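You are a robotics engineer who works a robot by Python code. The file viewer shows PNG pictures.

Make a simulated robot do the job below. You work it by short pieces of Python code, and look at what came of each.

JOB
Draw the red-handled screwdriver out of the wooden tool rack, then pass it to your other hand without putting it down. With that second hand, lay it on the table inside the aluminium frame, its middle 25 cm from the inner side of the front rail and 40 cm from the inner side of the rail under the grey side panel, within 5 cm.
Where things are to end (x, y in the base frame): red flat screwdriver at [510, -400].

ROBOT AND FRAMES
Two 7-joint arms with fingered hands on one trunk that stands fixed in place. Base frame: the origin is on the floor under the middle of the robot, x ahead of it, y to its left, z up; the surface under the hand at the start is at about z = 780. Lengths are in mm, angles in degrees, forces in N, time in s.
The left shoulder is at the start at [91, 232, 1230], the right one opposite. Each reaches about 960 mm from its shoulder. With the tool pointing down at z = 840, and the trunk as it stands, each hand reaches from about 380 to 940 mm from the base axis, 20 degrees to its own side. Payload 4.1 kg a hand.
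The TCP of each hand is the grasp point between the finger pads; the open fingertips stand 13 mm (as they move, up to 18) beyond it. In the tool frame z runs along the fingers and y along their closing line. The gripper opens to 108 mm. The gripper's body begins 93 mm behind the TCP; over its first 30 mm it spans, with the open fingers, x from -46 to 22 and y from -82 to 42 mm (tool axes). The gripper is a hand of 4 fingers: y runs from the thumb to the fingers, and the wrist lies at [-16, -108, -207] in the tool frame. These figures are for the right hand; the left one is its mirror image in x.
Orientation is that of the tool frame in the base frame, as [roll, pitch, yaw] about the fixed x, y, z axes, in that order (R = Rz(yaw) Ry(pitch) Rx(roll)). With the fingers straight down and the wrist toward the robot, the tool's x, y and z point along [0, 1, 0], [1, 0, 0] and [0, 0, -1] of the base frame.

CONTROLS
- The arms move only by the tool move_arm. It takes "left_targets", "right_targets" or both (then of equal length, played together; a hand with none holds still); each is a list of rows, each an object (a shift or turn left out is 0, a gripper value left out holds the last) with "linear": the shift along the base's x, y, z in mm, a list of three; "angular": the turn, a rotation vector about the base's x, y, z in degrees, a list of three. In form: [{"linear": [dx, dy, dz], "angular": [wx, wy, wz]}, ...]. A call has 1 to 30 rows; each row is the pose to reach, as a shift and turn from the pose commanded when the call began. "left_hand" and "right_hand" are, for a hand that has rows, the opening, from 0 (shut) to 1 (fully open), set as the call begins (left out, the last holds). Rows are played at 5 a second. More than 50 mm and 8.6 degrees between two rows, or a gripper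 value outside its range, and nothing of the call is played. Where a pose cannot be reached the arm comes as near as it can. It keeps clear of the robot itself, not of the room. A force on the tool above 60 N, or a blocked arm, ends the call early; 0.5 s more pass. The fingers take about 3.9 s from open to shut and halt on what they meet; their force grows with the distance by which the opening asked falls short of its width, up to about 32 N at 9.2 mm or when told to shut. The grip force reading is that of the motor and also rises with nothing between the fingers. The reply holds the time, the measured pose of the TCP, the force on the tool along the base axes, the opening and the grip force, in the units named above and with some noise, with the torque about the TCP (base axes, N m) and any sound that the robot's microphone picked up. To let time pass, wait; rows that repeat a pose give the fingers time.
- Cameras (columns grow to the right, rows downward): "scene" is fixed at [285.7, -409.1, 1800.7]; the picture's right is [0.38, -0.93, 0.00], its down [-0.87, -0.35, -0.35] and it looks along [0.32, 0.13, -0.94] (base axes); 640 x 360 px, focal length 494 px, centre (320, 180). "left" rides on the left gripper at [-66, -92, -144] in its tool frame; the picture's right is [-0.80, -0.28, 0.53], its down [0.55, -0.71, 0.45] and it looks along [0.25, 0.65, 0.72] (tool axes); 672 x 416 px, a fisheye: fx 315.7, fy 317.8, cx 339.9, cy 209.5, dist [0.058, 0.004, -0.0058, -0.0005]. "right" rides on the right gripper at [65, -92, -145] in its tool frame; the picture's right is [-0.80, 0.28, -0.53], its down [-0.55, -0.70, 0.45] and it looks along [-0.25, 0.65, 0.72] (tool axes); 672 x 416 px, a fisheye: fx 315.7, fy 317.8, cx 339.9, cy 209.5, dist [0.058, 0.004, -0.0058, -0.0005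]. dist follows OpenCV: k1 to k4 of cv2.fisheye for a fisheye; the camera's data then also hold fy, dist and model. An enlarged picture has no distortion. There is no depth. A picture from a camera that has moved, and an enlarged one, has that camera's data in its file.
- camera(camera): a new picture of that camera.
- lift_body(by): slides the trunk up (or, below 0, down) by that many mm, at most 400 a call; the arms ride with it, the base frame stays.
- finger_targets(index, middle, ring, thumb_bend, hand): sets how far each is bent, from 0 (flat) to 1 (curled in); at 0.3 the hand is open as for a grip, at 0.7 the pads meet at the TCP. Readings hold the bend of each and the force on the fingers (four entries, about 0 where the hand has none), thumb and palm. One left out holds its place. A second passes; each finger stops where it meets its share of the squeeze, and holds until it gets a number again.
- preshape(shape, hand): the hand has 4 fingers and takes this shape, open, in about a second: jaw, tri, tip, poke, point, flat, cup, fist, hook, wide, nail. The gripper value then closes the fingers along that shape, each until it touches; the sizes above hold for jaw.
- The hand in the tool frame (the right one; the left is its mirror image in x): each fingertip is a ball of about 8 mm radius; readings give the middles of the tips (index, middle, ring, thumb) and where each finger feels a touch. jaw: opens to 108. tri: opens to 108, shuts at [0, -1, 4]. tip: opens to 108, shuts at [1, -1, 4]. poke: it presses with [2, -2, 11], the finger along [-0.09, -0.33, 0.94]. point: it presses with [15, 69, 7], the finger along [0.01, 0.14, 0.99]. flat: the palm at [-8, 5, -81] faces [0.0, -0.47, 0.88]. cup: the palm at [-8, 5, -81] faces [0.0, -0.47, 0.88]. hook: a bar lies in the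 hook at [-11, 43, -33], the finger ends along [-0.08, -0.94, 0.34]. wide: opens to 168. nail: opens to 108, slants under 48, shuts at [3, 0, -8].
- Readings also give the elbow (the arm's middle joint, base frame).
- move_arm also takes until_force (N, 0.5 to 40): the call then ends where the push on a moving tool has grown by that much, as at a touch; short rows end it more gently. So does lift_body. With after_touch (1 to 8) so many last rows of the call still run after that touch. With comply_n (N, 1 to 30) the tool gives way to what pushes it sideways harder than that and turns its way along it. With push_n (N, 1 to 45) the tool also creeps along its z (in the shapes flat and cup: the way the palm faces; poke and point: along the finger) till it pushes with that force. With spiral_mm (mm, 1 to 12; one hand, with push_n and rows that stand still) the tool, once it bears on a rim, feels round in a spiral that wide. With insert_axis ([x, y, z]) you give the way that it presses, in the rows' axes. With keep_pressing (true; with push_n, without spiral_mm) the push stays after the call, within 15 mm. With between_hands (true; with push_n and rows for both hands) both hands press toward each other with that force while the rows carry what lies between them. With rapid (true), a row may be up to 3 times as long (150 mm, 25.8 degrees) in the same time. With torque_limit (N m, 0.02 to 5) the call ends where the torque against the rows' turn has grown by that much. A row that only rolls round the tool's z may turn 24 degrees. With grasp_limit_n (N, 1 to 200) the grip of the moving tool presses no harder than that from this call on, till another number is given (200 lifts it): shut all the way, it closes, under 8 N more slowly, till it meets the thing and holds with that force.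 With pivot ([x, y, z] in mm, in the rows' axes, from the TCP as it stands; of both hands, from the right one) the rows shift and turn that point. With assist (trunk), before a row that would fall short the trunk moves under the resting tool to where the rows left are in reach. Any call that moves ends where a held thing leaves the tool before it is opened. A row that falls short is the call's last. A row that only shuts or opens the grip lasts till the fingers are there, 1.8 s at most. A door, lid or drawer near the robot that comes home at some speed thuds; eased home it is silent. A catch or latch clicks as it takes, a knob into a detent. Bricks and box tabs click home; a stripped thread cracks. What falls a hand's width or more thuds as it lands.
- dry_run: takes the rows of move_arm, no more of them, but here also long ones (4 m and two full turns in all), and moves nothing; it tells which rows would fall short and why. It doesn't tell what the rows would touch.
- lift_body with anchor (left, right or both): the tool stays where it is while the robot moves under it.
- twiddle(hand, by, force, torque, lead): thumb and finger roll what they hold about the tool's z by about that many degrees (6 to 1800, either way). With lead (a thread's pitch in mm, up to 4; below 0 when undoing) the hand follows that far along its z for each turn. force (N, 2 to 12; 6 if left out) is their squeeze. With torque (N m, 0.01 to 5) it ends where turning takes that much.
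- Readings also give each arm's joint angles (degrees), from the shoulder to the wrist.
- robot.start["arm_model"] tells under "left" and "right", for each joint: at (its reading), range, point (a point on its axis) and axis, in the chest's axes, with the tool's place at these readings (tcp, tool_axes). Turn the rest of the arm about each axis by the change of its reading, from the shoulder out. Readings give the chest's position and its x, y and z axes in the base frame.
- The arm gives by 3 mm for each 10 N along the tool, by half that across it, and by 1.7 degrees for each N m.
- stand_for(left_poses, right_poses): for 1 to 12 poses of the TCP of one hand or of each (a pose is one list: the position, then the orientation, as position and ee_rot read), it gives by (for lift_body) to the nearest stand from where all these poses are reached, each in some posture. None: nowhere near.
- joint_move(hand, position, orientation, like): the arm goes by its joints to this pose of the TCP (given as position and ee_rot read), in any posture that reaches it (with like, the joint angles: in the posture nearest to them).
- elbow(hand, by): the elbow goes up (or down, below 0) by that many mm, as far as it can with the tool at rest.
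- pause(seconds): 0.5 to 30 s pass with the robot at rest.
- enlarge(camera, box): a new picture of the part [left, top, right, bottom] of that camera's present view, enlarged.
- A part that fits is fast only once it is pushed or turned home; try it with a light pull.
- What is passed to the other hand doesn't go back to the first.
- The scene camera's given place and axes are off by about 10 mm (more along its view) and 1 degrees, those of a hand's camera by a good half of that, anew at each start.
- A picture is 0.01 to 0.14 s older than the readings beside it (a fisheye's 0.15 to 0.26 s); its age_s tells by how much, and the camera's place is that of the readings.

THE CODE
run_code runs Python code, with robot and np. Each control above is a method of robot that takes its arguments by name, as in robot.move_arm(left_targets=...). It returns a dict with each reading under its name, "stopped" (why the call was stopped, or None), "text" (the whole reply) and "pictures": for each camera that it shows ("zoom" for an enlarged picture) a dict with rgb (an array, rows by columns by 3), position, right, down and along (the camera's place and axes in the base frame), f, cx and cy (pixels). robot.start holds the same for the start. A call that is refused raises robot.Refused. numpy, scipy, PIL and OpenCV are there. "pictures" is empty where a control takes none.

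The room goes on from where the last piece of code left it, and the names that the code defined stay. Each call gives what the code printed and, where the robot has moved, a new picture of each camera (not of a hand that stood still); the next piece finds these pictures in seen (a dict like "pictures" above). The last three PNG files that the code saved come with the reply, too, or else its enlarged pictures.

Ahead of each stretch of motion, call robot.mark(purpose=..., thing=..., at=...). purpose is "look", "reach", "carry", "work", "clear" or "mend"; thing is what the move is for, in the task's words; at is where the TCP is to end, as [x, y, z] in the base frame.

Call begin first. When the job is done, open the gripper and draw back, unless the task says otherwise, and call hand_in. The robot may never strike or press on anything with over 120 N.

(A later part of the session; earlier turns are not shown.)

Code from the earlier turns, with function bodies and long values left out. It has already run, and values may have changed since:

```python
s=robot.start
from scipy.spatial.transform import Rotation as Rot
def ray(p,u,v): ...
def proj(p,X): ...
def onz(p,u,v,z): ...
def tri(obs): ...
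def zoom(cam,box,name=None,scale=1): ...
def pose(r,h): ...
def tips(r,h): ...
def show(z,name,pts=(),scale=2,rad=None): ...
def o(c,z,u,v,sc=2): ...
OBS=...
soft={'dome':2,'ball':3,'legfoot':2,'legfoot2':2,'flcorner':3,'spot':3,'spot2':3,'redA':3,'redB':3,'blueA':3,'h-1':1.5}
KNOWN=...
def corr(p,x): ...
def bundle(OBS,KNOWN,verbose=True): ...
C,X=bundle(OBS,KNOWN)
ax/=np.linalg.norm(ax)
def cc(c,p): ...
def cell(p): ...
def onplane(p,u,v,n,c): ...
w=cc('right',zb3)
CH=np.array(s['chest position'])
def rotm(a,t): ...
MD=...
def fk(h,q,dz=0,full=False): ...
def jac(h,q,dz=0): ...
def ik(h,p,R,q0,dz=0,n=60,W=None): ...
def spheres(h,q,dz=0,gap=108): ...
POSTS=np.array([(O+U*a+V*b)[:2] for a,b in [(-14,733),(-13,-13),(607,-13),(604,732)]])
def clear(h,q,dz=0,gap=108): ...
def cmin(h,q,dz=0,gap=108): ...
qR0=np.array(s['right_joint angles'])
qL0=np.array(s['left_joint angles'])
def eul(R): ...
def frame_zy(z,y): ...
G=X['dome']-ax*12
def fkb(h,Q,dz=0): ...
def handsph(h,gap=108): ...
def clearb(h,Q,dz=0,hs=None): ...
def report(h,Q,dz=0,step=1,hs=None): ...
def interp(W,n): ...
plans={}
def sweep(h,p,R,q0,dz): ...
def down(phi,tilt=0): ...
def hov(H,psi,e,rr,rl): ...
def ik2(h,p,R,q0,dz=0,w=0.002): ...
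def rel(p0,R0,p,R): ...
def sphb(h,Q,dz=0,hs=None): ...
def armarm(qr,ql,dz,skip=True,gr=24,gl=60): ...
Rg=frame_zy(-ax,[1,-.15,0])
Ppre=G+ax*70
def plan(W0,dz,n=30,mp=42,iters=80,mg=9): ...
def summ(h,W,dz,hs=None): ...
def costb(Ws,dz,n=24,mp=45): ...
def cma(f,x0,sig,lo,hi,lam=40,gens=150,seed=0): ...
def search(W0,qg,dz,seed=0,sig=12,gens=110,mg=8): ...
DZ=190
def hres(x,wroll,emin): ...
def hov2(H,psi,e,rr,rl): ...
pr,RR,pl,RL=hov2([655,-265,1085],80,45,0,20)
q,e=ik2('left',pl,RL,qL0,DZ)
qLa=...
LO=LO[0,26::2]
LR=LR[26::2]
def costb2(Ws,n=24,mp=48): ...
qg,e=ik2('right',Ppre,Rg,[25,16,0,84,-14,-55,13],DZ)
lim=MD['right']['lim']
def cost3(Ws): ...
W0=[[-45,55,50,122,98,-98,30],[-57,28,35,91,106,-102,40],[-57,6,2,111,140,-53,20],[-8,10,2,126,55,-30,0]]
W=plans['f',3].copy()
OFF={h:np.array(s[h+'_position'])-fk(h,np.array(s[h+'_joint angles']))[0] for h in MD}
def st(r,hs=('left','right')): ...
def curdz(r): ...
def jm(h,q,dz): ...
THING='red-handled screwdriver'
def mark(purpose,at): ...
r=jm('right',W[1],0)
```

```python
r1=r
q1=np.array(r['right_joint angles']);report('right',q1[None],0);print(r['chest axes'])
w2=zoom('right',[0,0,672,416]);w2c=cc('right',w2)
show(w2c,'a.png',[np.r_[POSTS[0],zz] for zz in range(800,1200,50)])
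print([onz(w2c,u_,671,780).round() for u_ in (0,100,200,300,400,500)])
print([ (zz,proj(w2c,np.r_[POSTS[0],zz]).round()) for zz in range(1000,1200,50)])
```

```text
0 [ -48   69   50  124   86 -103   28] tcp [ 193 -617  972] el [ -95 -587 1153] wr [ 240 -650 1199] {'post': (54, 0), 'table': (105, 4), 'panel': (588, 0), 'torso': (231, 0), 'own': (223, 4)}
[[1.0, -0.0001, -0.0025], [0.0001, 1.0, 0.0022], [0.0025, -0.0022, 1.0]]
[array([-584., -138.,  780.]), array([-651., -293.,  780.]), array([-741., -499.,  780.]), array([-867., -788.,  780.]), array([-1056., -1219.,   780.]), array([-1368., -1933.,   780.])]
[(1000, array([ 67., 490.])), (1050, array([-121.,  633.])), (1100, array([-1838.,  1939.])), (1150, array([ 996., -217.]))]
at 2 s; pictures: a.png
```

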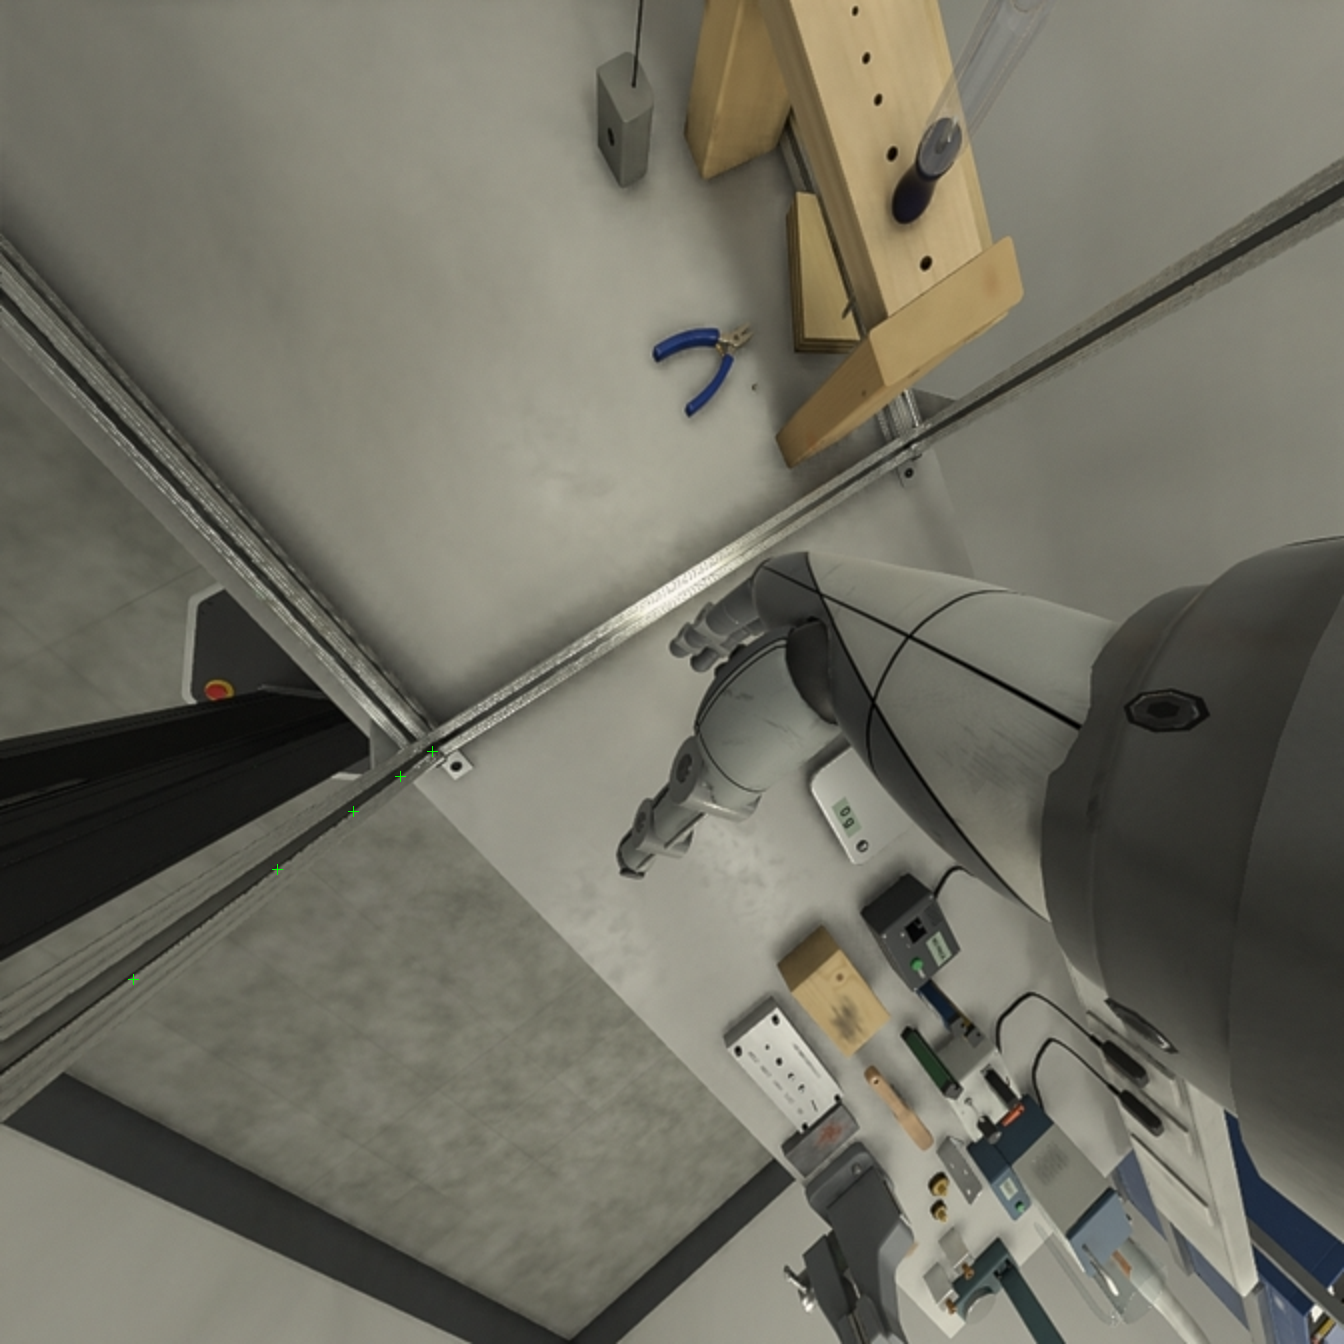

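```python
print('clutter',onz(w2c,725/2,1040/2,790),onz(w2c,780/2,965/2,780))
def cost4(Ws,n=24,mp=52):
    B,K1,_=Ws.shape;K=K1-1;t=np.linspace(0,1,n+1)[None,:,None];c=np.zeros(B)
    for i in range(K):
        Q=(Ws[:,i,None]*(1-t)+Ws[:,i+1,None]*t).reshape(-1,7);d,k,p,R,pts=clearb('right',Q,DZ);sh=(B,n+1)
        h=lambda a:(np.maximum(a,0)**2).sum(1)
        c+=h(mp-d['post'].min(1).reshape(sh))+h(60-d['table'].min(1).reshape(sh))+h(32-d['torso'].min(1).reshape(sh))+h(30-d['own'].min(1).reshape(sh))
        if i>=K-2:
            hc=np.stack([p,p+R@[0,60,0],p+R@[65,-92,-145]],1);c+=h(110-(np.linalg.norm(hc[:,:,None]-LO,axis=3)-LR).min((1,2)).reshape(sh))
        p=p.reshape(*sh,3);wr=pts[5].reshape(*sh,3);line=p[:,:1]*(1-t)+p[:,-1:]*t
        c+=h(-700-wr[...,1])*.3
        c+=np.maximum(np.linalg.norm(p-line,axis=2).max(1)-160,0)**2+np.maximum(np.minimum(p[:,0,2],p[:,-1,2])-p[...,2].min(1)-25,0)**2*4
        c+=np.linalg.norm(np.diff(p,axis=1),axis=2).sum(1)*.5+np.linalg.norm(np.diff(wr,axis=1),axis=2).sum(1)*.5
    return c+np.linalg.norm(np.diff(Ws,axis=1),axis=2).sum(1)*2.5
qg,e=ik2('right',G+ax*85,Rg,[25,16,0,84,-14,-55,13],DZ)
for j,W0 in enumerate([[[-60,8,35,112,90,-105,32],[-60,6,1,115,130,-42,10],[-10,10,0,125,57,-30,-7]],[[-61,7,33,112,95,-105,32],[-61,6,-3,125,130,-20,10]]]):
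    K=len(W0);mk=lambda Xs:np.concatenate([np.tile(q1,(len(Xs),1,1)),Xs.reshape(len(Xs),K,7),np.tile(qg,(len(Xs),1,1))],1)
    c,x=cma(lambda Xs:cost4(mk(Xs)),np.ravel(W0).astype(float),4,np.tile(lim[:,0]+5,K),np.tile(lim[:,1]-5,K),gens=260,lam=32,seed=j)
    plans['g',j]=mk(x[None])[0];print(j,round(c));summ('right',plans['g',j],DZ)
report('right',interp(plans['g',1],6),DZ)
```

```text
clutter [-297.437 -854.97   790.   ] [-189.848 -921.015  780.   ]
0 2299
  [ -61   21   30  105   95 -101   15] tcp [ -93 -360  925] len 474 {'post': (51, 4), 'table': (70, 4), 'panel': (588, 0), 'torso': (87, 0), 'own': (223, 4)}
  [-61   6   1 121 123 -37  19] tcp [ 202 -203  950] len 345 {'post': (51, 5), 'table': (59, 3), 'panel': (459, 4), 'torso': (31, 4), 'own': (244, 4)}
  [ -4  11   0 126  31 -45  12] tcp [ 586 -244 1076] len 440 {'post': (50, 1), 'table': (59, 4), 'panel': (196, 4), 'torso': (31, 0), 'own': (240, 2)}
  [ 23  17  -2  92 -11 -59  10] tcp [ 742 -409 1064] len 240 {'post': (53, 0), 'table': (158, 0), 'panel': (179, 4), 'torso': (73, 0), 'own': (240, 2)}
1 2938
  [ -61   14   19  105   93 -110   36] tcp [-108 -244  931] len 575 {'post': (49, 4), 'table': (86, 4), 'panel': (588, 0), 'torso': (50, 4), 'own': (221, 4)}
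  [-61   5  -3 133 146  17   4] tcp [ 248 -321  950] len 417 {'post': (50, 1), 'table': (57, 4), 'panel': (497, 4), 'torso': (27, 2), 'own': (221, 4)}
  [ 23  17  -2  92 -11 -59  10] tcp [ 742 -409 1064] len 633 {'post': (42, 0), 'table': (59, 4), 'panel': (178, 4), 'torso': (27, 2), 'own': (223, 2)}
0 [ -48   69   50  124   86 -103   28] tcp [ 193 -617 1162] el [ -95 -587 1343] wr [ 240 -650 1389] {'post': (54, 0), 'table': (295, 4), 'panel': (588, 0), 'torso': (231, 0), 'own': (223, 4)}
1 [ -50   60   45  121   87 -104   29] tcp [ 125 -595 1096] el [-138 -556 1305] wr [ 185 -677 1307] {'post': (76, 0), 'table': (220, 4), 'panel': (588, 0), 'torso': (211, 0), 'own': (223, 4)}
2 [ -52   51   40  118   88 -105   31] tcp [  58 -553 1039] el [-177 -516 1272] wr [ 121 -681 1225] {'post': (82, 4), 'table': (155, 4), 'panel': (589, 0), 'torso': (186, 0), 'own': (223, 4)}
3 [ -54   41   35  115   90 -107   32] tcp [  -2 -493  993] el [-211 -468 1245] wr [  54 -662 1145] {'post': (49, 4), 'table': (104, 4), 'panel': (589, 0), 'torso': (157, 0), 'own': (223, 4)}
4 [ -57   32   29  112   91 -108   33] tcp [ -51 -419  959] el [-239 -412 1224] wr [ -12 -621 1071] {'post': (65, 5), 'table': (92, 4), 'panel': (589, 0), 'torso': (126, 0), 'own': (223, 4)}
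5 [ -59   23   24  109   92 -109   35] tcp [ -87 -334  938] el [-259 -351 1209] wr [ -72 -558 1007] {'post': (63, 5), 'table': (97, 3), 'panel': (590, 0), 'torso': (94, 0), 'own': (222, 4)}
6 [ -61   14   19  105   93 -110   36] tcp [-108 -244  931] el [-270 -287 1200] wr [-121 -477  954] {'post': (94, 1), 'table': (107, 2), 'panel': (590, 0), 'torso': (50, 4), 'own': (221, 4)}
7 [-61  12  15 110 102 -89  31] tcp [  -7 -221  915] el [-269 -276 1196] wr [ -91 -437  949] {'post': (67, 5), 'table': (105, 2), 'panel': (590, 0), 'torso': (31, 4), 'own': (263, 4)}
8 [-61  11  12 115 111 -68  25] tcp [  90 -220  922] el [-268 -265 1193] wr [ -62 -395  950] {'post': (53, 5), 'table': (72, 3), 'panel': (550, 4), 'torso': (41, 4), 'own': (271, 2)}
9 [-61   9   8 119 120 -46  20] tcp [ 170 -239  941] el [-266 -254 1190] wr [ -34 -354  958] {'post': (50, 1), 'table': (57, 4), 'panel': (509, 4), 'torso': (44, 0), 'own': (262, 2)}
10 [-61   8   5 124 128 -25  15] tcp [ 223 -272  958] el [-265 -242 1187] wr [  -7 -314  973] {'post': (56, 1), 'table': (73, 4), 'panel': (498, 4), 'torso': (38, 0), 'own': (253, 2)}
11 [-61   6   1 128 137  -4  10] tcp [ 248 -304  962] el [-263 -231 1184] wr [  18 -275  994] {'post': (71, 1), 'table': (74, 4), 'panel': (499, 4), 'torso': (33, 0), 'own': (239, 2)}
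12 [-61   5  -3 133 146  17   4] tcp [ 248 -321  950] el [-261 -220 1182] wr [  40 -240 1021] {'post': (89, 5), 'table': (59, 4), 'panel': (498, 4), 'torso': (27, 2), 'own': (223, 2)}
13 [-47   7  -3 126 119   4   5] tcp [ 345 -294  958] el [-199 -254 1114] wr [ 112 -275  971] {'post': (75, 1), 'table': (80, 4), 'panel': (419, 4), 'torso': (37, 0), 'own': (251, 2)}
14 [-33   9  -2 119  93  -8   6] tcp [ 430 -254  953] el [-121 -284 1062] wr [ 203 -312  950] {'post': (71, 1), 'table': (80, 2), 'panel': (348, 4), 'torso': (54, 0), 'own': (265, 2)}
15 [-19  11  -2 112  67 -21   7] tcp [ 510 -234  934] el [ -30 -308 1030] wr [ 306 -345  967] {'post': (58, 1), 'table': (91, 4), 'panel': (260, 4), 'torso': (70, 0), 'own': (274, 2)}
16 [ -5  13  -2 106  41 -33   8] tcp [ 594 -258  925] el [  68 -324 1021] wr [ 408 -364 1020] {'post': (46, 1), 'table': (74, 4), 'panel': (200, 4), 'torso': (82, 0), 'own': (278, 2)}
17 [  9  15  -2  99  15 -46   9] tcp [ 678 -324  960] el [ 166 -333 1036] wr [ 498 -366 1103] {'post': (54, 0), 'table': (112, 4), 'panel': (178, 4), 'torso': (90, 0), 'own': (279, 2)}
18 [ 23  17  -2  92 -11 -59  10] tcp [ 742 -409 1064] el [ 259 -335 1073] wr [ 568 -349 1208] {'post': (90, 0), 'table': (209, 0), 'panel': (193, 4), 'torso': (108, 0), 'own': (279, 2)}
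at 2 s; pictures: none, as the robot has not moved
```

```python
W=plans['g',0].copy()
r=robot.lift_body(by=DZ,anchor='left');st(r)
dz=curdz(r);print(dz)
qn=np.array(r['right_joint angles'])
if r['stopped'] is None and abs(dz-DZ)<12 and np.abs(qn-q1).max()<2:
    r=jm('right',W[1],dz);st(r,('right',))
else: print(r['text'])
```

```text
t 5.4 stopped None chest [5.1, -2.7, 1395.8]
left [558.9, -56.1, 1132.4] [-179.9, -0.1, 90.0] q [84.5, 29.2, -76.1, 103.5, -129.6, 87.5, -87.4] el [471.3, 285.6, 1402.4] F [0.3, 0.1, 0.6] gap 107.5 0.0
right [195.8, -618.7, 1156.7] [-138.2, 0.6, 67.8] q [-47.5, 68.8, 49.6, 124.1, 85.6, -103.1, 28.1] el [-94.0, -584.4, 1339.9] F [-0.7, -0.2, -0.6] gap 108.0 0.1
190.79999999999995
t 7.7 stopped None chest [2.0, -2.2, 1395.3]
right [-89.5, -360.4, 923.8] [-92.0, -28.6, 12.4] q [-60.7, 21.2, 29.5, 105.4, 95.2, -100.4, 15.1] el [-266.2, -336.8, 1221.0] F [-0.5, -0.1, -0.6] gap 108.0 0.1
at 8 s; pictures: scene, right
```

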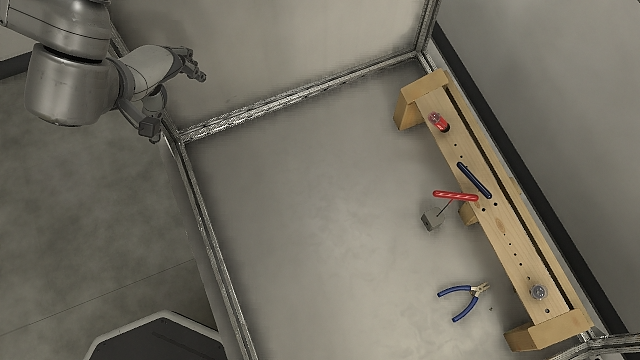

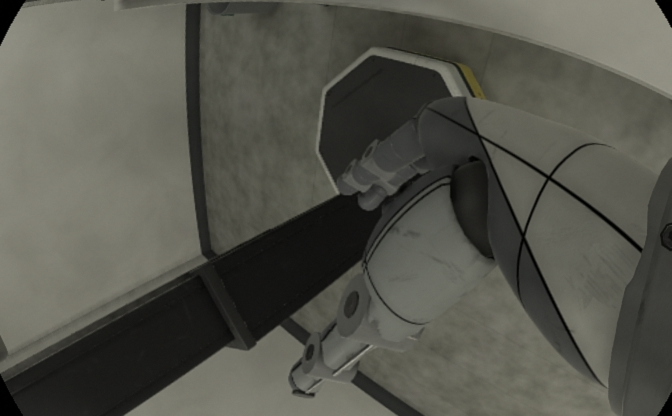

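```python
r=jm('right',W[2],dz);st(r,('right',))
if r['stopped'] is None and np.abs(np.array(r['right_joint angles'])-W[2]).max()<4:
    r=jm('right',W[3],dz);st(r)
```

```text
t 9.5 stopped None chest [1.9, -0.9, 1396.0]
right [205.0, -202.7, 949.2] [-66.4, -38.9, -63.0] q [-60.5, 5.1, 1.7, 120.5, 122.3, -38.0, 19.7] el [-260.6, -220.9, 1179.4] F [0.1, -0.4, 0.2] gap 108.1 0.0
t 11.9 stopped stopped (right hand): the arm was blocked; the commanded pose is now the measured one chest [4.7, -0.6, 1395.6]
left [559.7, -55.8, 1132.3] [-179.9, -0.1, 90.0] q [84.7, 28.9, -76.1, 103.1, -129.4, 87.6, -87.5] el [474.3, 286.5, 1401.5] F [0.0, -0.3, -0.4] gap 107.5 0.1
right [493.4, -229.5, 961.6] [164.4, -52.0, 85.7] q [-17.0, 27.1, -13.8, 121.2, 34.6, -29.3, 44.4] el [-16.5, -406.2, 1060.2] F [0.2, -0.7, -0.8] gap 108.1 0.0
at 12 s; pictures: scene, right
```

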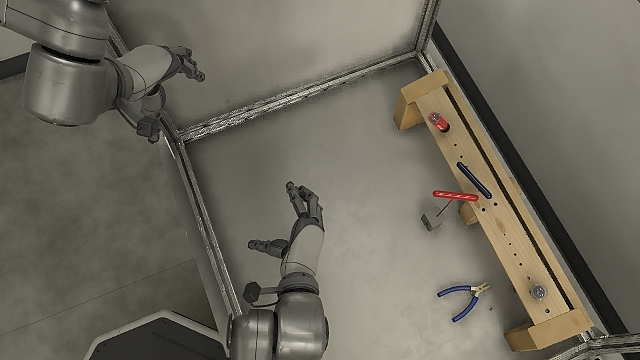

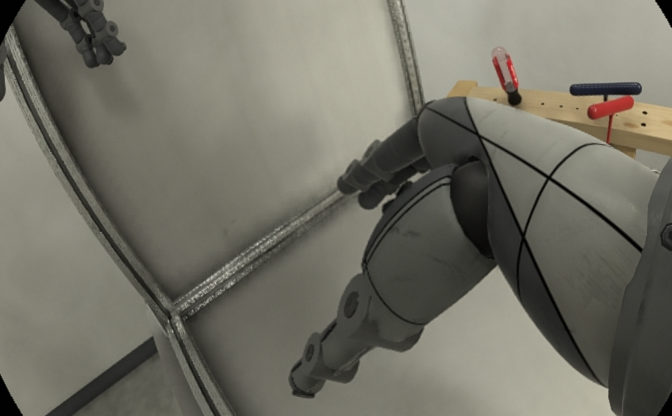

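```python
print(r['text'])
rb=r;qb=np.array(r['right_joint angles']);print(W[2],W[3]);report('right',qb[None],dz)
d,k,p,R,pts=clearb('right',qb[None],dz);print(d['post'][0][:30].round())
p3,R3=fk('right',W[3],dz)
report('right',sweep('right',p3,R3,W[3],dz),dz,4)
```

```text
time: 11.9
left_position: [559.7, -55.8, 1132.3]
left_ee_rot: [-179.9, -0.1, 90.0]
left_wrist_force: [0.0, -0.3, -0.4]
left_torque: [-0.03, 0.01, -0.01]
left_finger_gap: 107.5
left_grip_force: 0.1
left_shape: jaw
left_bend: [0.3, 0.3, 0.3, 0.3]
left_finger forces: [0.0, 0.0, 0.0, 0.0, 0.0, 0.0]
left_fingertips: [[-9.6, 61.1, 4.0], [10.0, 62.0, 4.5], [28.3, 62.4, 0.3], [7.0, -61.0, 1.5]]
left_joint angles: [84.7, 28.9, -76.1, 103.1, -129.4, 87.6, -87.5]
left_elbow: [474.3, 286.5, 1401.5]
right_position: [493.4, -229.5, 961.6]
right_ee_rot: [164.4, -52.0, 85.7]
right_wrist_force: [0.2, -0.7, -0.8]
right_torque: [0.01, -0.02, 0.0]
right_finger_gap: 108.1
right_grip_force: 0.0
right_shape: jaw
right_bend: [0.3, 0.3, 0.3, 0.3]
right_finger forces: [0.0, 0.0, 0.1, 0.1, 0.1, 0.0]
right_fingertips: [[9.1, 61.2, 3.8], [-9.8, 61.4, 3.9], [-28.2, 62.0, -0.2], [-6.7, -61.4, 2.3]]
right_joint angles: [-17.0, 27.1, -13.8, 121.2, 34.6, -29.3, 44.4]
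right_elbow: [-16.5, -406.2, 1060.2]
the right forearm leant on something, up to 41 N
trunk travel left (down, up): [-902.0, 38.0]
chest position: [4.7, -0.6, 1395.6]
chest axes: [[1.0, 0.0002, -0.0027], [-0.0002, 1.0, 0.0003], [0.0027, -0.0003, 1.0]]
stops so far: 1
stopped (right hand): the arm was blocked; the commanded pose is now the measured one
[-61.      5.879   1.001 120.87  122.972 -37.191  19.271] [ -3.97   10.56   -0.036 125.849  30.696 -44.654  12.086]
0 [-17  27 -14 121  35 -29  44] tcp [ 492 -231  965] el [ -18 -406 1061] wr [ 321 -362 1057] {'post': (-10, 1), 'table': (125, 4), 'panel': (255, 4), 'torso': (133, 0), 'own': (252, 2)}
[132. 120. 109.  99.  89.  81.  74.  67.  63.  60.  59.  59.  59.  49.  40.  40.  11.  -8. -10.  -8.   6.  26.  49.  74. 100. 126. 153. 180. 177. 177.]
0 [  52   75 -102  111  -60  -49  170] tcp [ 586 -244 1077] el [ 264 -574 1357] wr [ 388 -346 1148] {'post': (12, 0), 'table': (217, 4), 'panel': (196, 4), 'torso': (251, 0), 'own': (230, 2)}
4 [ 34  74 -78 111 -60 -40 161] tcp [ 586 -244 1077] el [ 220 -585 1308] wr [ 388 -346 1149] {'post': (-15, 0), 'table': (217, 4), 'panel': (196, 4), 'torso': (252, 0), 'own': (230, 2)}
8 [ 18  68 -57 111 -57 -31 148] tcp [ 586 -244 1077] el [ 174 -580 1250] wr [ 388 -346 1149] {'post': (-41, 0), 'table': (217, 4), 'panel': (196, 4), 'torso': (246, 0), 'own': (231, 2)}
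12 [  7  59 -41 112 -47 -23 129] tcp [ 586 -244 1077] el [ 133 -557 1190] wr [ 388 -346 1149] {'post': (-67, 0), 'table': (217, 4), 'panel': (196, 4), 'torso': (230, 0), 'own': (233, 2)}
16 [  2  51 -33 114 -31 -21 105] tcp [ 586 -244 1077] el [ 106 -527 1144] wr [ 388 -346 1149] {'post': (-60, 0), 'table': (217, 4), 'panel': (196, 4), 'torso': (211, 0), 'own': (235, 2)}
20 [ -2  43 -26 117 -14 -22  80] tcp [ 586 -244 1077] el [  88 -493 1109] wr [ 388 -346 1149] {'post': (-45, 0), 'table': (217, 4), 'panel': (196, 4), 'torso': (190, 0), 'own': (236, 2)}
24 [ -4  35 -19 121   4 -26  56] tcp [ 586 -244 1077] el [  74 -452 1076] wr [ 388 -346 1148] {'post': (-55, 0), 'table': (208, 1), 'panel': (196, 4), 'torso': (164, 0), 'own': (238, 2)}
28 [ -5  24 -11 124  19 -34  33] tcp [ 586 -244 1077] el [  67 -393 1045] wr [ 388 -346 1148] {'post': (-19, 0), 'table': (180, 0), 'panel': (196, 4), 'torso': (126, 0), 'own': (239, 2)}
32 [ -4  11   0 126  31 -45  12] tcp [ 586 -244 1077] el [  74 -311 1019] wr [ 388 -346 1148] {'post': (59, 0), 'table': (161, 0), 'panel': (196, 4), 'torso': (73, 0), 'own': (240, 2)}
36 [  0  -5  13 127  36 -58  -6] tcp [ 586 -244 1077] el [ 103 -212 1015] wr [ 388 -346 1148] {'post': (130, 0), 'table': (174, 0), 'panel': (196, 4), 'torso': (1, 0), 'own': (239, 2)}
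40 [ 10 -20  30 128  37 -72 -22] tcp [ 586 -244 1077] el [ 153 -122 1040] wr [ 388 -346 1148] {'post': (130, 0), 'table': (205, 1), 'panel': (196, 4), 'torso': (-64, 0), 'own': (238, 2)}
at 12 s; pictures: none, as the robot has not moved
```

```python
pb,Rb=fk('right',qb,dz)
Qs=sweep('right',pb,Rb,qb,dz);i0=np.argmin(np.abs(Qs-qb).sum(1))
report('right',Qs[max(0,i0-8):i0+9],dz,1)
```

```text
0 [-13  42 -29 115  -1 -14  89] tcp [ 492 -231  965] el [  11 -486 1107] wr [ 321 -362 1057] {'post': (-60, 1), 'table': (125, 4), 'panel': (255, 4), 'torso': (185, 1), 'own': (249, 2)}
1 [-14  41 -28 116   4 -15  84] tcp [ 492 -231  965] el [   7 -480 1103] wr [ 321 -362 1057] {'post': (-60, 1), 'table': (125, 4), 'panel': (255, 4), 'torso': (181, 1), 'own': (249, 2)}
2 [-14  40 -26 117   9 -17  78] tcp [ 492 -231  965] el [   3 -473 1098] wr [ 321 -362 1057] {'post': (-58, 1), 'table': (125, 4), 'panel': (255, 4), 'torso': (177, 0), 'own': (250, 2)}
3 [-15  38 -25 118  14 -18  72] tcp [ 492 -231  965] el [   0 -465 1093] wr [ 321 -362 1057] {'post': (-53, 1), 'table': (125, 4), 'panel': (255, 4), 'torso': (172, 0), 'own': (250, 2)}
4 [-15  36 -23 118  18 -20  66] tcp [ 492 -231  965] el [  -4 -456 1088] wr [ 321 -362 1057] {'post': (-47, 1), 'table': (125, 4), 'panel': (255, 4), 'torso': (166, 0), 'own': (250, 2)}
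5 [-16  35 -21 119  23 -22  61] tcp [ 492 -231  965] el [  -8 -446 1082] wr [ 321 -362 1057] {'post': (-39, 1), 'table': (125, 4), 'panel': (255, 4), 'torso': (160, 0), 'own': (251, 2)}
6 [-16  32 -19 120  27 -24  55] tcp [ 492 -231  965] el [ -11 -434 1075] wr [ 321 -362 1057] {'post': (-30, 1), 'table': (125, 4), 'panel': (255, 4), 'torso': (152, 0), 'own': (251, 2)}
7 [-17  30 -16 121  31 -27  50] tcp [ 492 -231  965] el [ -15 -421 1068] wr [ 321 -362 1057] {'post': (-21, 1), 'table': (125, 4), 'panel': (255, 4), 'torso': (143, 0), 'own': (252, 2)}
8 [-17  27 -14 121  35 -29  44] tcp [ 492 -231  965] el [ -18 -406 1061] wr [ 321 -362 1057] {'post': (-10, 1), 'table': (125, 4), 'panel': (255, 4), 'torso': (133, 0), 'own': (252, 2)}
9 [-17  24 -11 122  38 -32  39] tcp [ 492 -231  965] el [ -20 -388 1053] wr [ 321 -362 1057] {'post': (2, 1), 'table': (125, 4), 'panel': (255, 4), 'torso': (122, 0), 'own': (252, 2)}
10 [-17  21  -8 122  41 -36  34] tcp [ 492 -231  965] el [ -21 -368 1046] wr [ 321 -362 1057] {'post': (15, 1), 'table': (125, 4), 'panel': (255, 4), 'torso': (109, 0), 'own': (252, 2)}
11 [-17  17  -5 122  43 -39  30] tcp [ 492 -231  965] el [ -20 -347 1038] wr [ 321 -362 1057] {'post': (30, 1), 'table': (125, 4), 'panel': (255, 4), 'torso': (95, 0), 'own': (253, 2)}
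12 [-17  13  -2 123  45 -43  25] tcp [ 492 -231  965] el [ -18 -323 1032] wr [ 321 -362 1057] {'post': (46, 1), 'table': (125, 4), 'panel': (255, 4), 'torso': (80, 0), 'own': (253, 2)}
13 [-17   9   2 123  46 -47  21] tcp [ 492 -231  965] el [ -14 -299 1026] wr [ 321 -362 1057] {'post': (63, 1), 'table': (125, 4), 'panel': (255, 4), 'torso': (64, 0), 'own': (253, 2)}
14 [-16   5   5 123  47 -51  17] tcp [ 492 -231  965] el [  -8 -274 1022] wr [ 321 -362 1057] {'post': (80, 1), 'table': (125, 4), 'panel': (255, 4), 'torso': (47, 0), 'own': (253, 2)}
15 [-15   1   9 123  47 -56  13] tcp [ 492 -231  965] el [   1 -248 1019] wr [ 321 -362 1057] {'post': (98, 1), 'table': (125, 4), 'panel': (255, 4), 'torso': (31, 0), 'own': (253, 2)}
16 [-14  -4  12 123  48 -60  10] tcp [ 492 -231  965] el [  11 -223 1017] wr [ 321 -362 1057] {'post': (116, 1), 'table': (125, 4), 'panel': (255, 4), 'torso': (9, 0), 'own': (252, 2)}
at 12 s; pictures: none, as the robot has not moved
```

```python
mark('mend',r['right_position'])
r=robot.elbow(hand='right',by=-32);st(r,('right',))
def extra(r): 
    for l in r['text'].split('\n'):
        if not l.startswith(('left_','right_','time','chest','trunk')): print('>>',l)
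extra(r)
qn=np.array(r['right_joint angles']);report('right',qn[None],dz)
```

```text
t 12.8 stopped None chest [5.2, -1.0, 1396.1]
right [493.4, -229.6, 960.2] [164.5, -52.2, 85.5] q [-17.3, 13.7, -2.3, 122.7, 44.7, -42.3, 25.8] el [-20.6, -325.4, 1031.4] F [-0.7, 0.1, 0.1] gap 108.1 0.2
>> the right forearm leant on something, up to 9 N
>> stops so far: 1
0 [-17  14  -2 123  45 -42  26] tcp [ 491 -231  965] el [ -20 -327 1033] wr [ 320 -363 1056] {'post': (43, 1), 'table': (126, 4), 'panel': (256, 4), 'torso': (82, 0), 'own': (253, 2)}
at 13 s; pictures: scene
```

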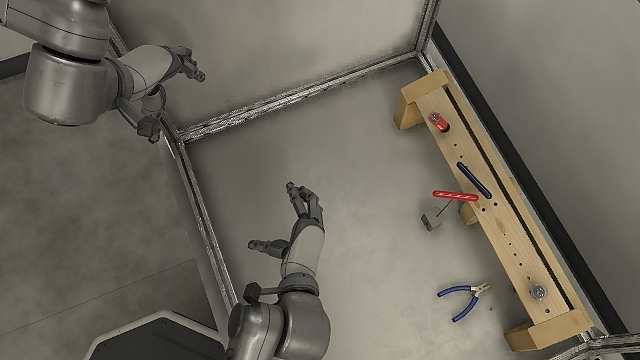

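```python
r2=r
zr5=zoom('right',[465,35,565,125],'a.png',2)
zs5=zoom('scene',[220,170,380,260]);show(cc('scene',zs5),'b.png',tips(r,'right'),rad=8)
zr6=zoom('right',[30,0,150,90]);show(cc('right',zr6),'c.png',tips(r,'left'),rad=8,scale=1.5)
for n in ['dome','ball','h+1','h-1','h+2','boardcorner']: print(n,proj(cc('right',zr5),X[n])*2)
```

```text
dome [425.9   480.121]
ball [546.896 948.517]
h+1 [878.163 961.566]
h-1 [326.103 980.131]
h+2 [1117.157  958.433]
boardcorner [ -59.829 1105.97 ]
at 13 s; pictures: a.png, b.png, c.png
```

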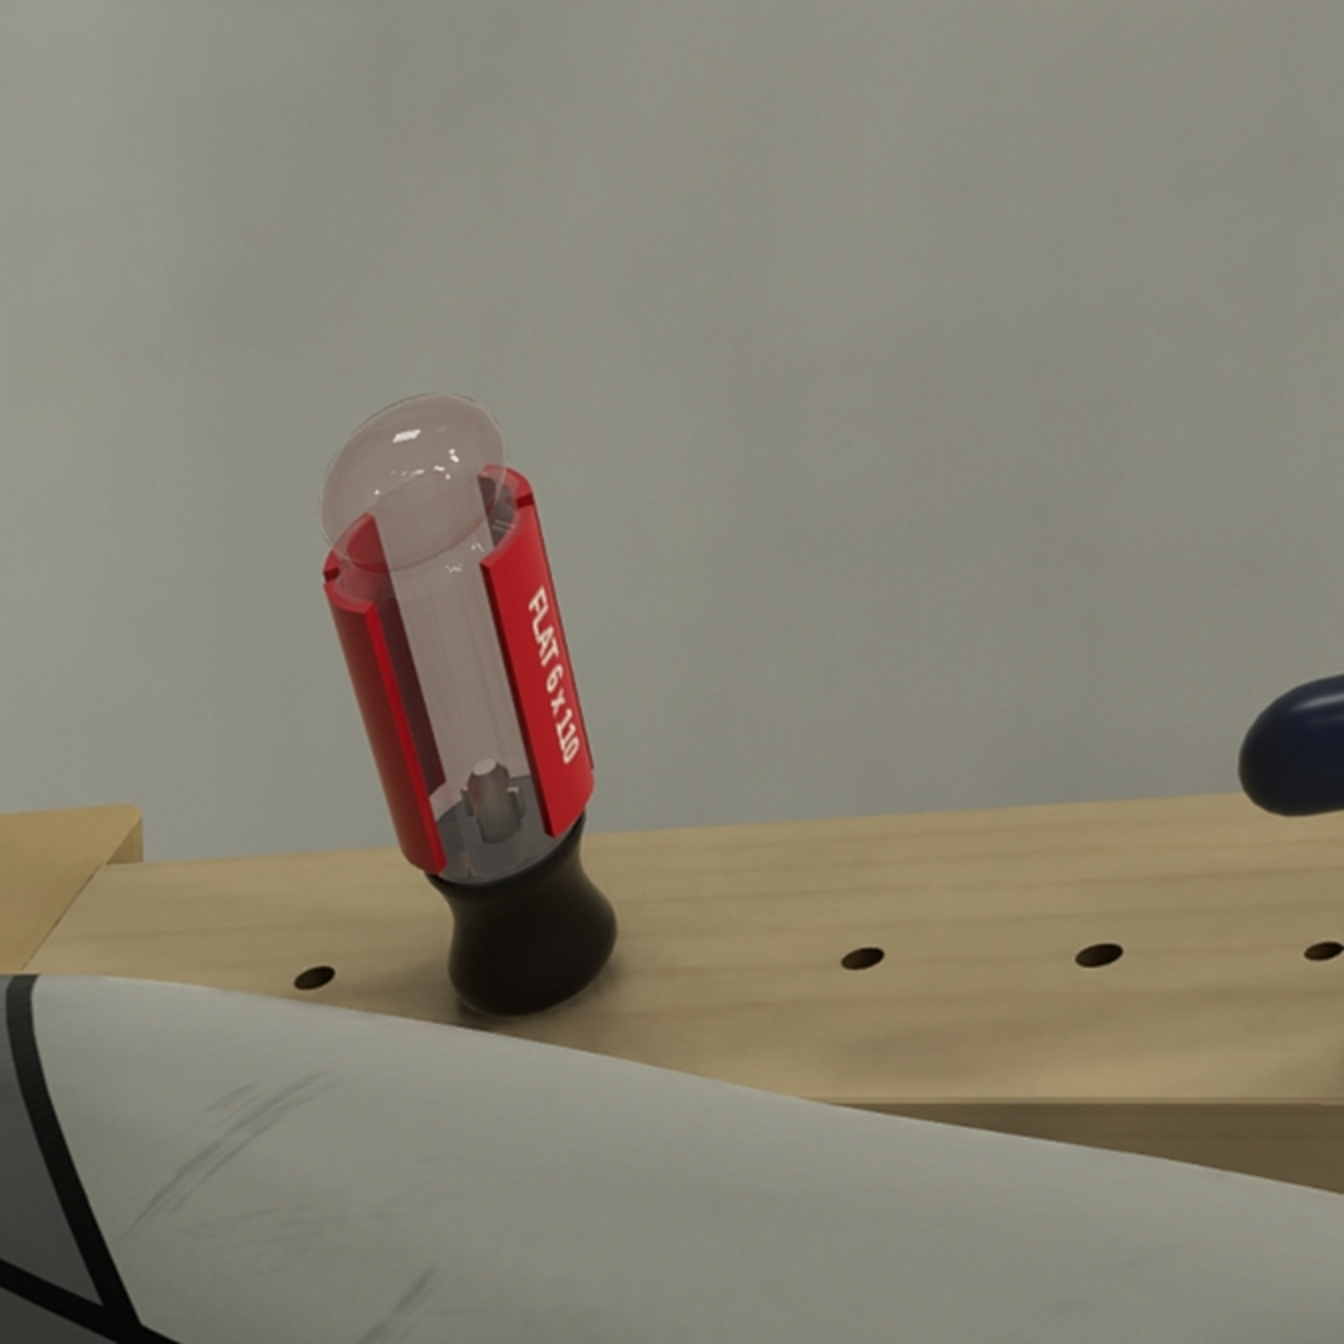

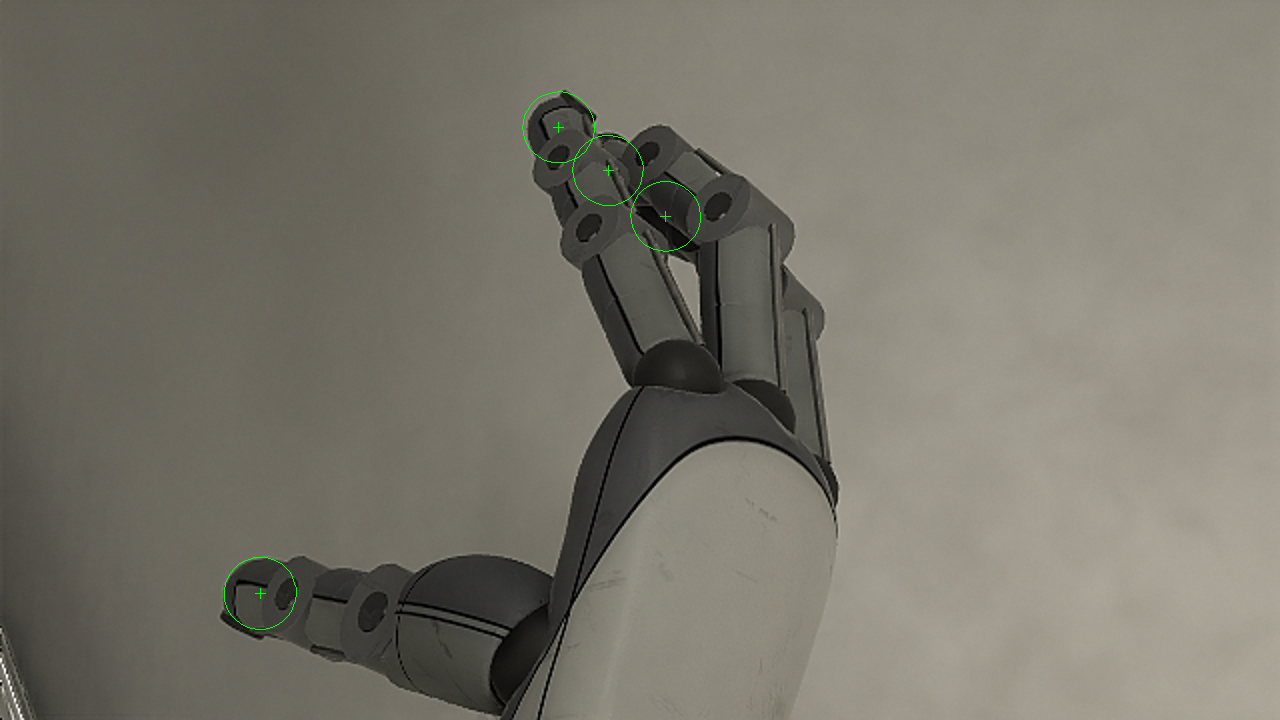

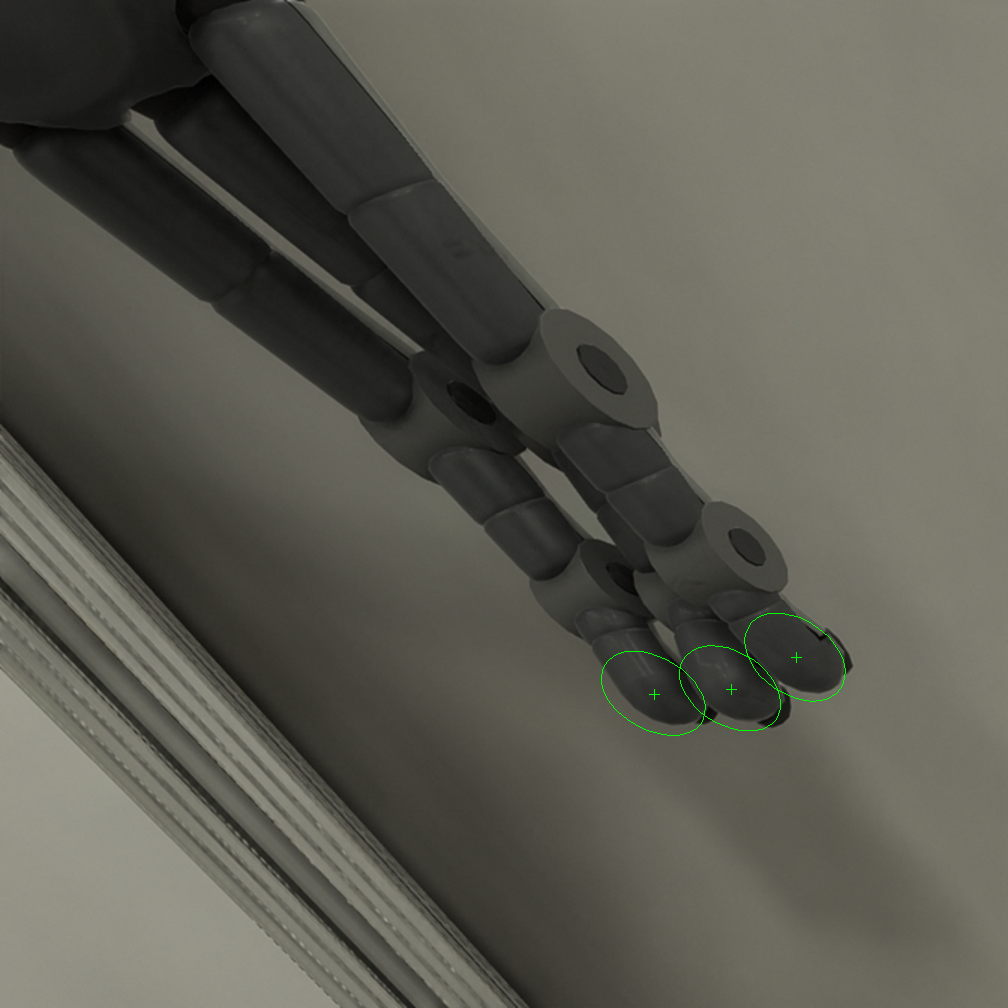

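```python
OBS['dome'].append(o('right',zr5,414,483));OBS['ball'].append(o('right',zr5,533,946));OBS['h-1'].append(o('right',zr5,314,978));OBS['h+1'].append(o('right',zr5,862,958));OBS['h+2'].append(o('right',zr5,1099,955));OBS['h+3'].append(o('right',zr5,1324,951))
OBS['plpivot'].append(o('right',w2,734,339));OBS['screw'].append(o('right',w2,754,387));OBS['blocktop'].append(o('right',w2,634,85));OBS['blockside'].append(o('right',w2,611.5,137))
tr2=tips(r2,'right');tl2=tips(r2,'left')
KNOWN+=[(tr2[0],o('scene',zs5,561,129)),(tr2[3],o('scene',zs5,259,595)),(tl2[0],o('right',zr6,795,651,1.5)),(tl2[2],o('right',zr6,654,684,1.5))]
for n in OBS: soft[n]=max(soft.get(n,1),2)
C,X=bundle(OBS,KNOWN,verbose=False);print(C)
ax=X['dome']-X['ball'];print(X['dome'],X['ball'],np.linalg.norm(ax),X['legfoot'],X['screw']);ax/=np.linalg.norm(ax);print(ax)
BUTT=X['dome']+ax*10.5
from scipy.special import comb
def bez(Ps,t): 
    Ps=np.array(Ps);n=len(Ps)-1;return sum(comb(n,i)*((1-t)**(n-i)*t**i)[:,None]*Ps[i] for i in range(n+1))
def path(p0,R0,p1,R1,n,via=(),rvia=(),ease=True):
    t=np.arange(1,n+1)/n
    if ease:t=0.5*t+0.5*(1-np.cos(np.pi*t))/2
    rv=Rot.from_matrix(R1@R0.T).as_rotvec()
    return list(zip(bez([p0,*via,p1],t),[Rot.from_rotvec(v).as_matrix()@R0 for v in bez([np.zeros(3),*rvia,rv],t)]))
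def sim(h,q0,poses,dz,sub=2):
    q=np.array(q0,float);Q=[q];pp,Rp_=fk(h,q,dz)
    for p,R in poses:
        for a,b in path(pp,Rp_,p-OFF[h],R,sub,ease=False): q,e=ik(h,a,b,q,dz,n=8)
        pp,Rp_=p-OFF[h],R;Q.append(q)
    return np.array(Q)
OFF['right']=np.array([2.5,0.5,-4.]);
Rg=frame_zy(-ax,[1,-.35,0]);G=BUTT-ax*18
p0,R0_=pose(r,'right')
PA=path(p0,R0_,G+ax*55,Rg,14,via=[p0+[90,30,60],G+ax*110])
Q=sim('right',qn,PA,dz);report('right',Q,dz)
print(armarm(Q,np.tile(r['left_joint angles'],(len(Q),1)),dz,False,108,108).round())
```

```text
[[ 2.745 -3.764 -7.256  0.764 -0.385 -0.069]
 [-1.7   -0.636  7.863  0.561  0.102 -0.43 ]
 [ 3.833  6.312  8.359 -0.057 -0.012  0.418]]
[ 769.28  -434.645 1000.459] [ 798.775 -464.691  927.456] 84.27384746586915 [ 837.54  -377.908  781.508] [ 523.544 -680.158  783.464]
[-0.35   0.357  0.866]
0 [-17  14  -2 123  45 -42  26] tcp [ 491 -231  965] el [ -20 -327 1033] wr [ 320 -363 1056] {'post': (43, 1), 'table': (126, 4), 'panel': (256, 4), 'torso': (82, 0), 'own': (253, 2)}
1 [-15  12  -3 123  38 -45  28] tcp [ 503 -227  972] el [  -6 -315 1027] wr [ 331 -352 1070] {'post': (57, 1), 'table': (133, 4), 'panel': (245, 4), 'torso': (75, 0), 'own': (250, 2)}
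2 [-13  10  -3 124  32 -49  30] tcp [ 518 -227  982] el [  12 -305 1022] wr [ 345 -343 1088] {'post': (67, 1), 'table': (143, 4), 'panel': (234, 4), 'torso': (69, 0), 'own': (245, 2)}
3 [ -9   9  -3 124  25 -53  31] tcp [ 538 -232  993] el [  37 -298 1018] wr [ 363 -335 1109] {'post': (73, 1), 'table': (154, 4), 'panel': (223, 4), 'torso': (66, 0), 'own': (242, 2)}
4 [ -5   9  -3 123  19 -56  32] tcp [ 562 -242 1007] el [  67 -298 1017] wr [ 385 -331 1131] {'post': (73, 0), 'table': (163, 0), 'panel': (213, 4), 'torso': (66, 0), 'own': (242, 2)}
5 [  0  10  -3 121  14 -60  33] tcp [ 590 -258 1020] el [ 101 -304 1019] wr [ 411 -330 1154] {'post': (66, 0), 'table': (158, 0), 'panel': (206, 4), 'torso': (70, 0), 'own': (244, 2)}
6 [  5  11  -2 118  10 -63  33] tcp [ 618 -280 1034] el [ 135 -314 1025] wr [ 439 -333 1174] {'post': (63, 0), 'table': (161, 0), 'panel': (200, 4), 'torso': (76, 0), 'own': (248, 2)}
7 [  9  14  -2 114   7 -64  32] tcp [ 647 -306 1045] el [ 167 -326 1035] wr [ 467 -338 1191] {'post': (60, 0), 'table': (170, 0), 'panel': (198, 4), 'torso': (85, 0), 'own': (253, 2)}
8 [ 13  16  -2 109   3 -64  31] tcp [ 674 -332 1054] el [ 195 -337 1046] wr [ 494 -344 1203] {'post': (60, 0), 'table': (181, 0), 'panel': (198, 4), 'torso': (95, 0), 'own': (259, 2)}
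9 [ 17  17  -3 104   0 -64  30] tcp [ 698 -358 1060] el [ 217 -346 1057] wr [ 518 -350 1210] {'post': (63, 0), 'table': (192, 0), 'panel': (199, 4), 'torso': (104, 0), 'own': (265, 2)}
10 [ 19  19  -4  99  -4 -62  29] tcp [ 717 -380 1061] el [ 234 -352 1066] wr [ 539 -352 1211] {'post': (68, 0), 'table': (201, 0), 'panel': (200, 4), 'torso': (111, 0), 'own': (271, 2)}
11 [ 21  19  -4  95  -8 -60  29] tcp [ 731 -396 1060] el [ 245 -354 1072] wr [ 554 -352 1207] {'post': (72, 0), 'table': (208, 0), 'panel': (201, 4), 'torso': (115, 0), 'own': (276, 2)}
12 [ 22  20  -5  91 -13 -59  29] tcp [ 741 -408 1056] el [ 252 -353 1076] wr [ 566 -349 1200] {'post': (76, 0), 'table': (208, 4), 'panel': (202, 4), 'torso': (117, 0), 'own': (279, 2)}
13 [ 23  19  -6  88 -17 -57  30] tcp [ 747 -415 1051] el [ 256 -351 1077] wr [ 573 -344 1191] {'post': (79, 0), 'table': (202, 4), 'panel': (203, 4), 'torso': (117, 0), 'own': (282, 2)}
14 [ 23  19  -7  86 -20 -56  31] tcp [ 750 -418 1046] el [ 258 -348 1077] wr [ 577 -339 1182] {'post': (81, 0), 'table': (197, 4), 'panel': (203, 4), 'torso': (116, 0), 'own': (284, 2)}
[212. 202. 189. 168. 149. 129. 115. 110. 114. 124. 137. 150. 160. 161. 158.]
at 13 s; pictures: none, as the robot has not moved
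```

```python
CMD={'right':pose(r,'right'),'left':pose(r,'left')}
def rows(h,poses):
    p0,R0=CMD[h];out=[];pp,Rp_=p0,R0
    for p,R in poses:
        assert np.linalg.norm(p-pp)<49.5 and np.degrees(Rot.from_matrix(R@Rp_.T).magnitude())<8.5,(np.linalg.norm(p-pp),np.degrees(Rot.from_matrix(R@Rp_.T).magnitude()))
        pp,Rp_=p,R;out.append(rel(p0,R0,p,R))
    return out
def go(right=None,left=None,dry=False,**kw):
    a={}
    if right is not None:a['right_targets']=rows('right',right)
    if left is not None:a['left_targets']=rows('left',left)
    if dry: return robot.dry_run(**a)['text']
    r=robot.move_arm(**a,**kw)
    for h,ps in (('right',right),('left',left)):
        if ps is not None: CMD[h]=ps[-1] if r['stopped'] is None else pose(r,h)
    st(r,[h for h,ps in (('left',left),('right',right)) if ps is not None]);extra(r)
    return r
dtxt=go(right=PA,dry=True);print(dtxt)
if dtxt.startswith('every row'):
    mark('reach',G)
    r=go(right=PA[:4],right_hand=0.5)
    qn=np.array(r['right_joint angles']);Q2=sim('right',qn,PA[4:],dz);cl=clearb('right',Q2,dz)[0]['post'].min();print('pred',Q[4].round(1),'clearance ahead',cl)
    if r['stopped'] is None and cl>45 and np.abs(qn-Q[4]).max()<4:
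        r=go(right=PA[4:],right_hand=0.5);print(Q[-1].round(1))
```

```text
every row is in reach
right fingertips at the last pose, as now bent (base frame): [[810.0, -424.0, 1063.0], [805.0, -441.0, 1068.0], [798.0, -456.0, 1076.0], [697.0, -415.0, 1015.0]]
t 14.2 stopped None chest [4.3, -1.3, 1393.7]
right [563.5, -242.9, 1002.9] [163.0, -35.9, 82.3] q [-5.6, 12.7, -5.7, 122.9, 18.1, -54.1, 37.2] el [63.9, -324.1, 1022.1] F [0.0, 0.4, 0.5] gap 52.7 0.0
>> right joints allow a turn about the tool's z of: [50.0, -50.0]
>> stops so far: 1
pred [ -5.    8.8  -2.8 122.8  19.5 -56.4  32.4] clearance ahead 41.45375194414672
at 14 s; pictures: scene, right
```

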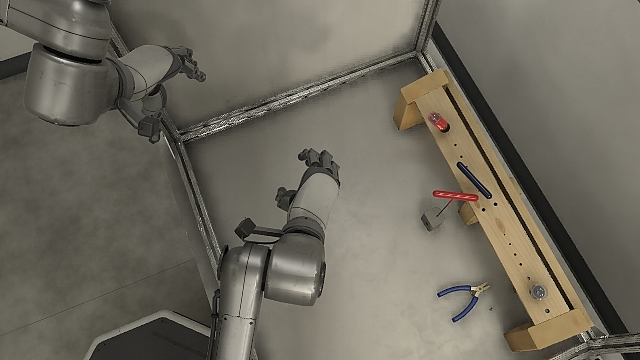

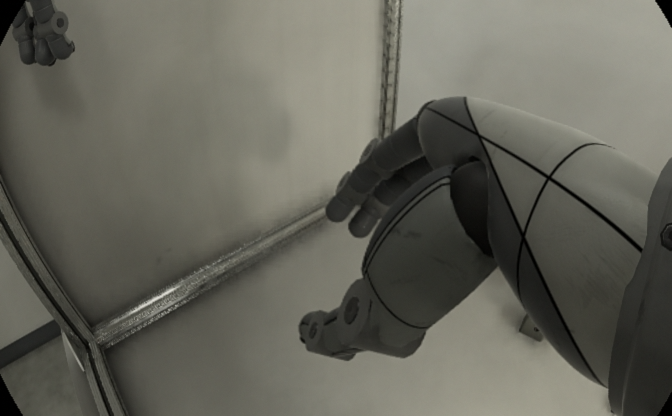

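```python
p0,R0_=CMD['right']
PB=path(p0,R0_,G+ax*50,Rg,11,via=[p0+[90,-20,55],G+ax*105])
Q=sim('right',qn,PB,dz);cl=clearb('right',Q,dz)[0]['post'].min(1);aa=armarm(Q,np.tile(r['left_joint angles'],(len(Q),1)),dz,False,55,108)
print(cl.round(),aa.round(),Q[:,1].round(1))
if cl.min()>40 and aa.min()>50:
    r=go(right=PB);print(Q[-1].round(1));print(r['right_fingertips'])
    r3=r
    zr7=zoom('right',[230,170,400,340]);show(cc('right',zr7),'a.png',[X['dome'],X['ball']],rad=10.4)
    zs7=zoom('scene',[370,70,490,138]);show(cc('scene',zs7),'b.png',list(tips(r,'right'))+[X['dome']],rad=8)
    zl7=zoom('left',[510,0,630,60]);show(cc('left',zl7),'c.png',list(tips(r,'right'))+[X['dome']],rad=8)
```

```text
[50. 48. 47. 49. 48. 48. 51. 56. 61. 65. 68. 71.] [150. 138. 122. 108. 102. 105. 116. 132. 148. 163. 165. 163.] [12.7 12.6 13.1 14.2 16.  18.1 20.1 21.6 22.5 22.7 22.5 22.1]
t 17.1 stopped None chest [6.0, -1.5, 1396.5]
right [753.2, -420.1, 1037.7] [153.4, 14.3, 70.9] q [22.9, 21.8, -9.9, 86.0, -19.6, -55.9, 34.1] el [254.9, -363.0, 1077.8] F [0.1, -0.2, -0.1] gap 53.7 0.0
>> right joints allow a turn about the tool's z of: [150.0, -240.0]
>> stops so far: 1
[ 23.2  22.1 -10.6  85.1 -19.6 -55.9  35.1]
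[[7.8, 35.3, 4.4], [-10.1, 33.5, 3.9], [-27.0, 36.0, -0.4], [-3.2, -35.4, 3.1]]
at 17 s; pictures: scene, right, a.png, b.png, c.png
```

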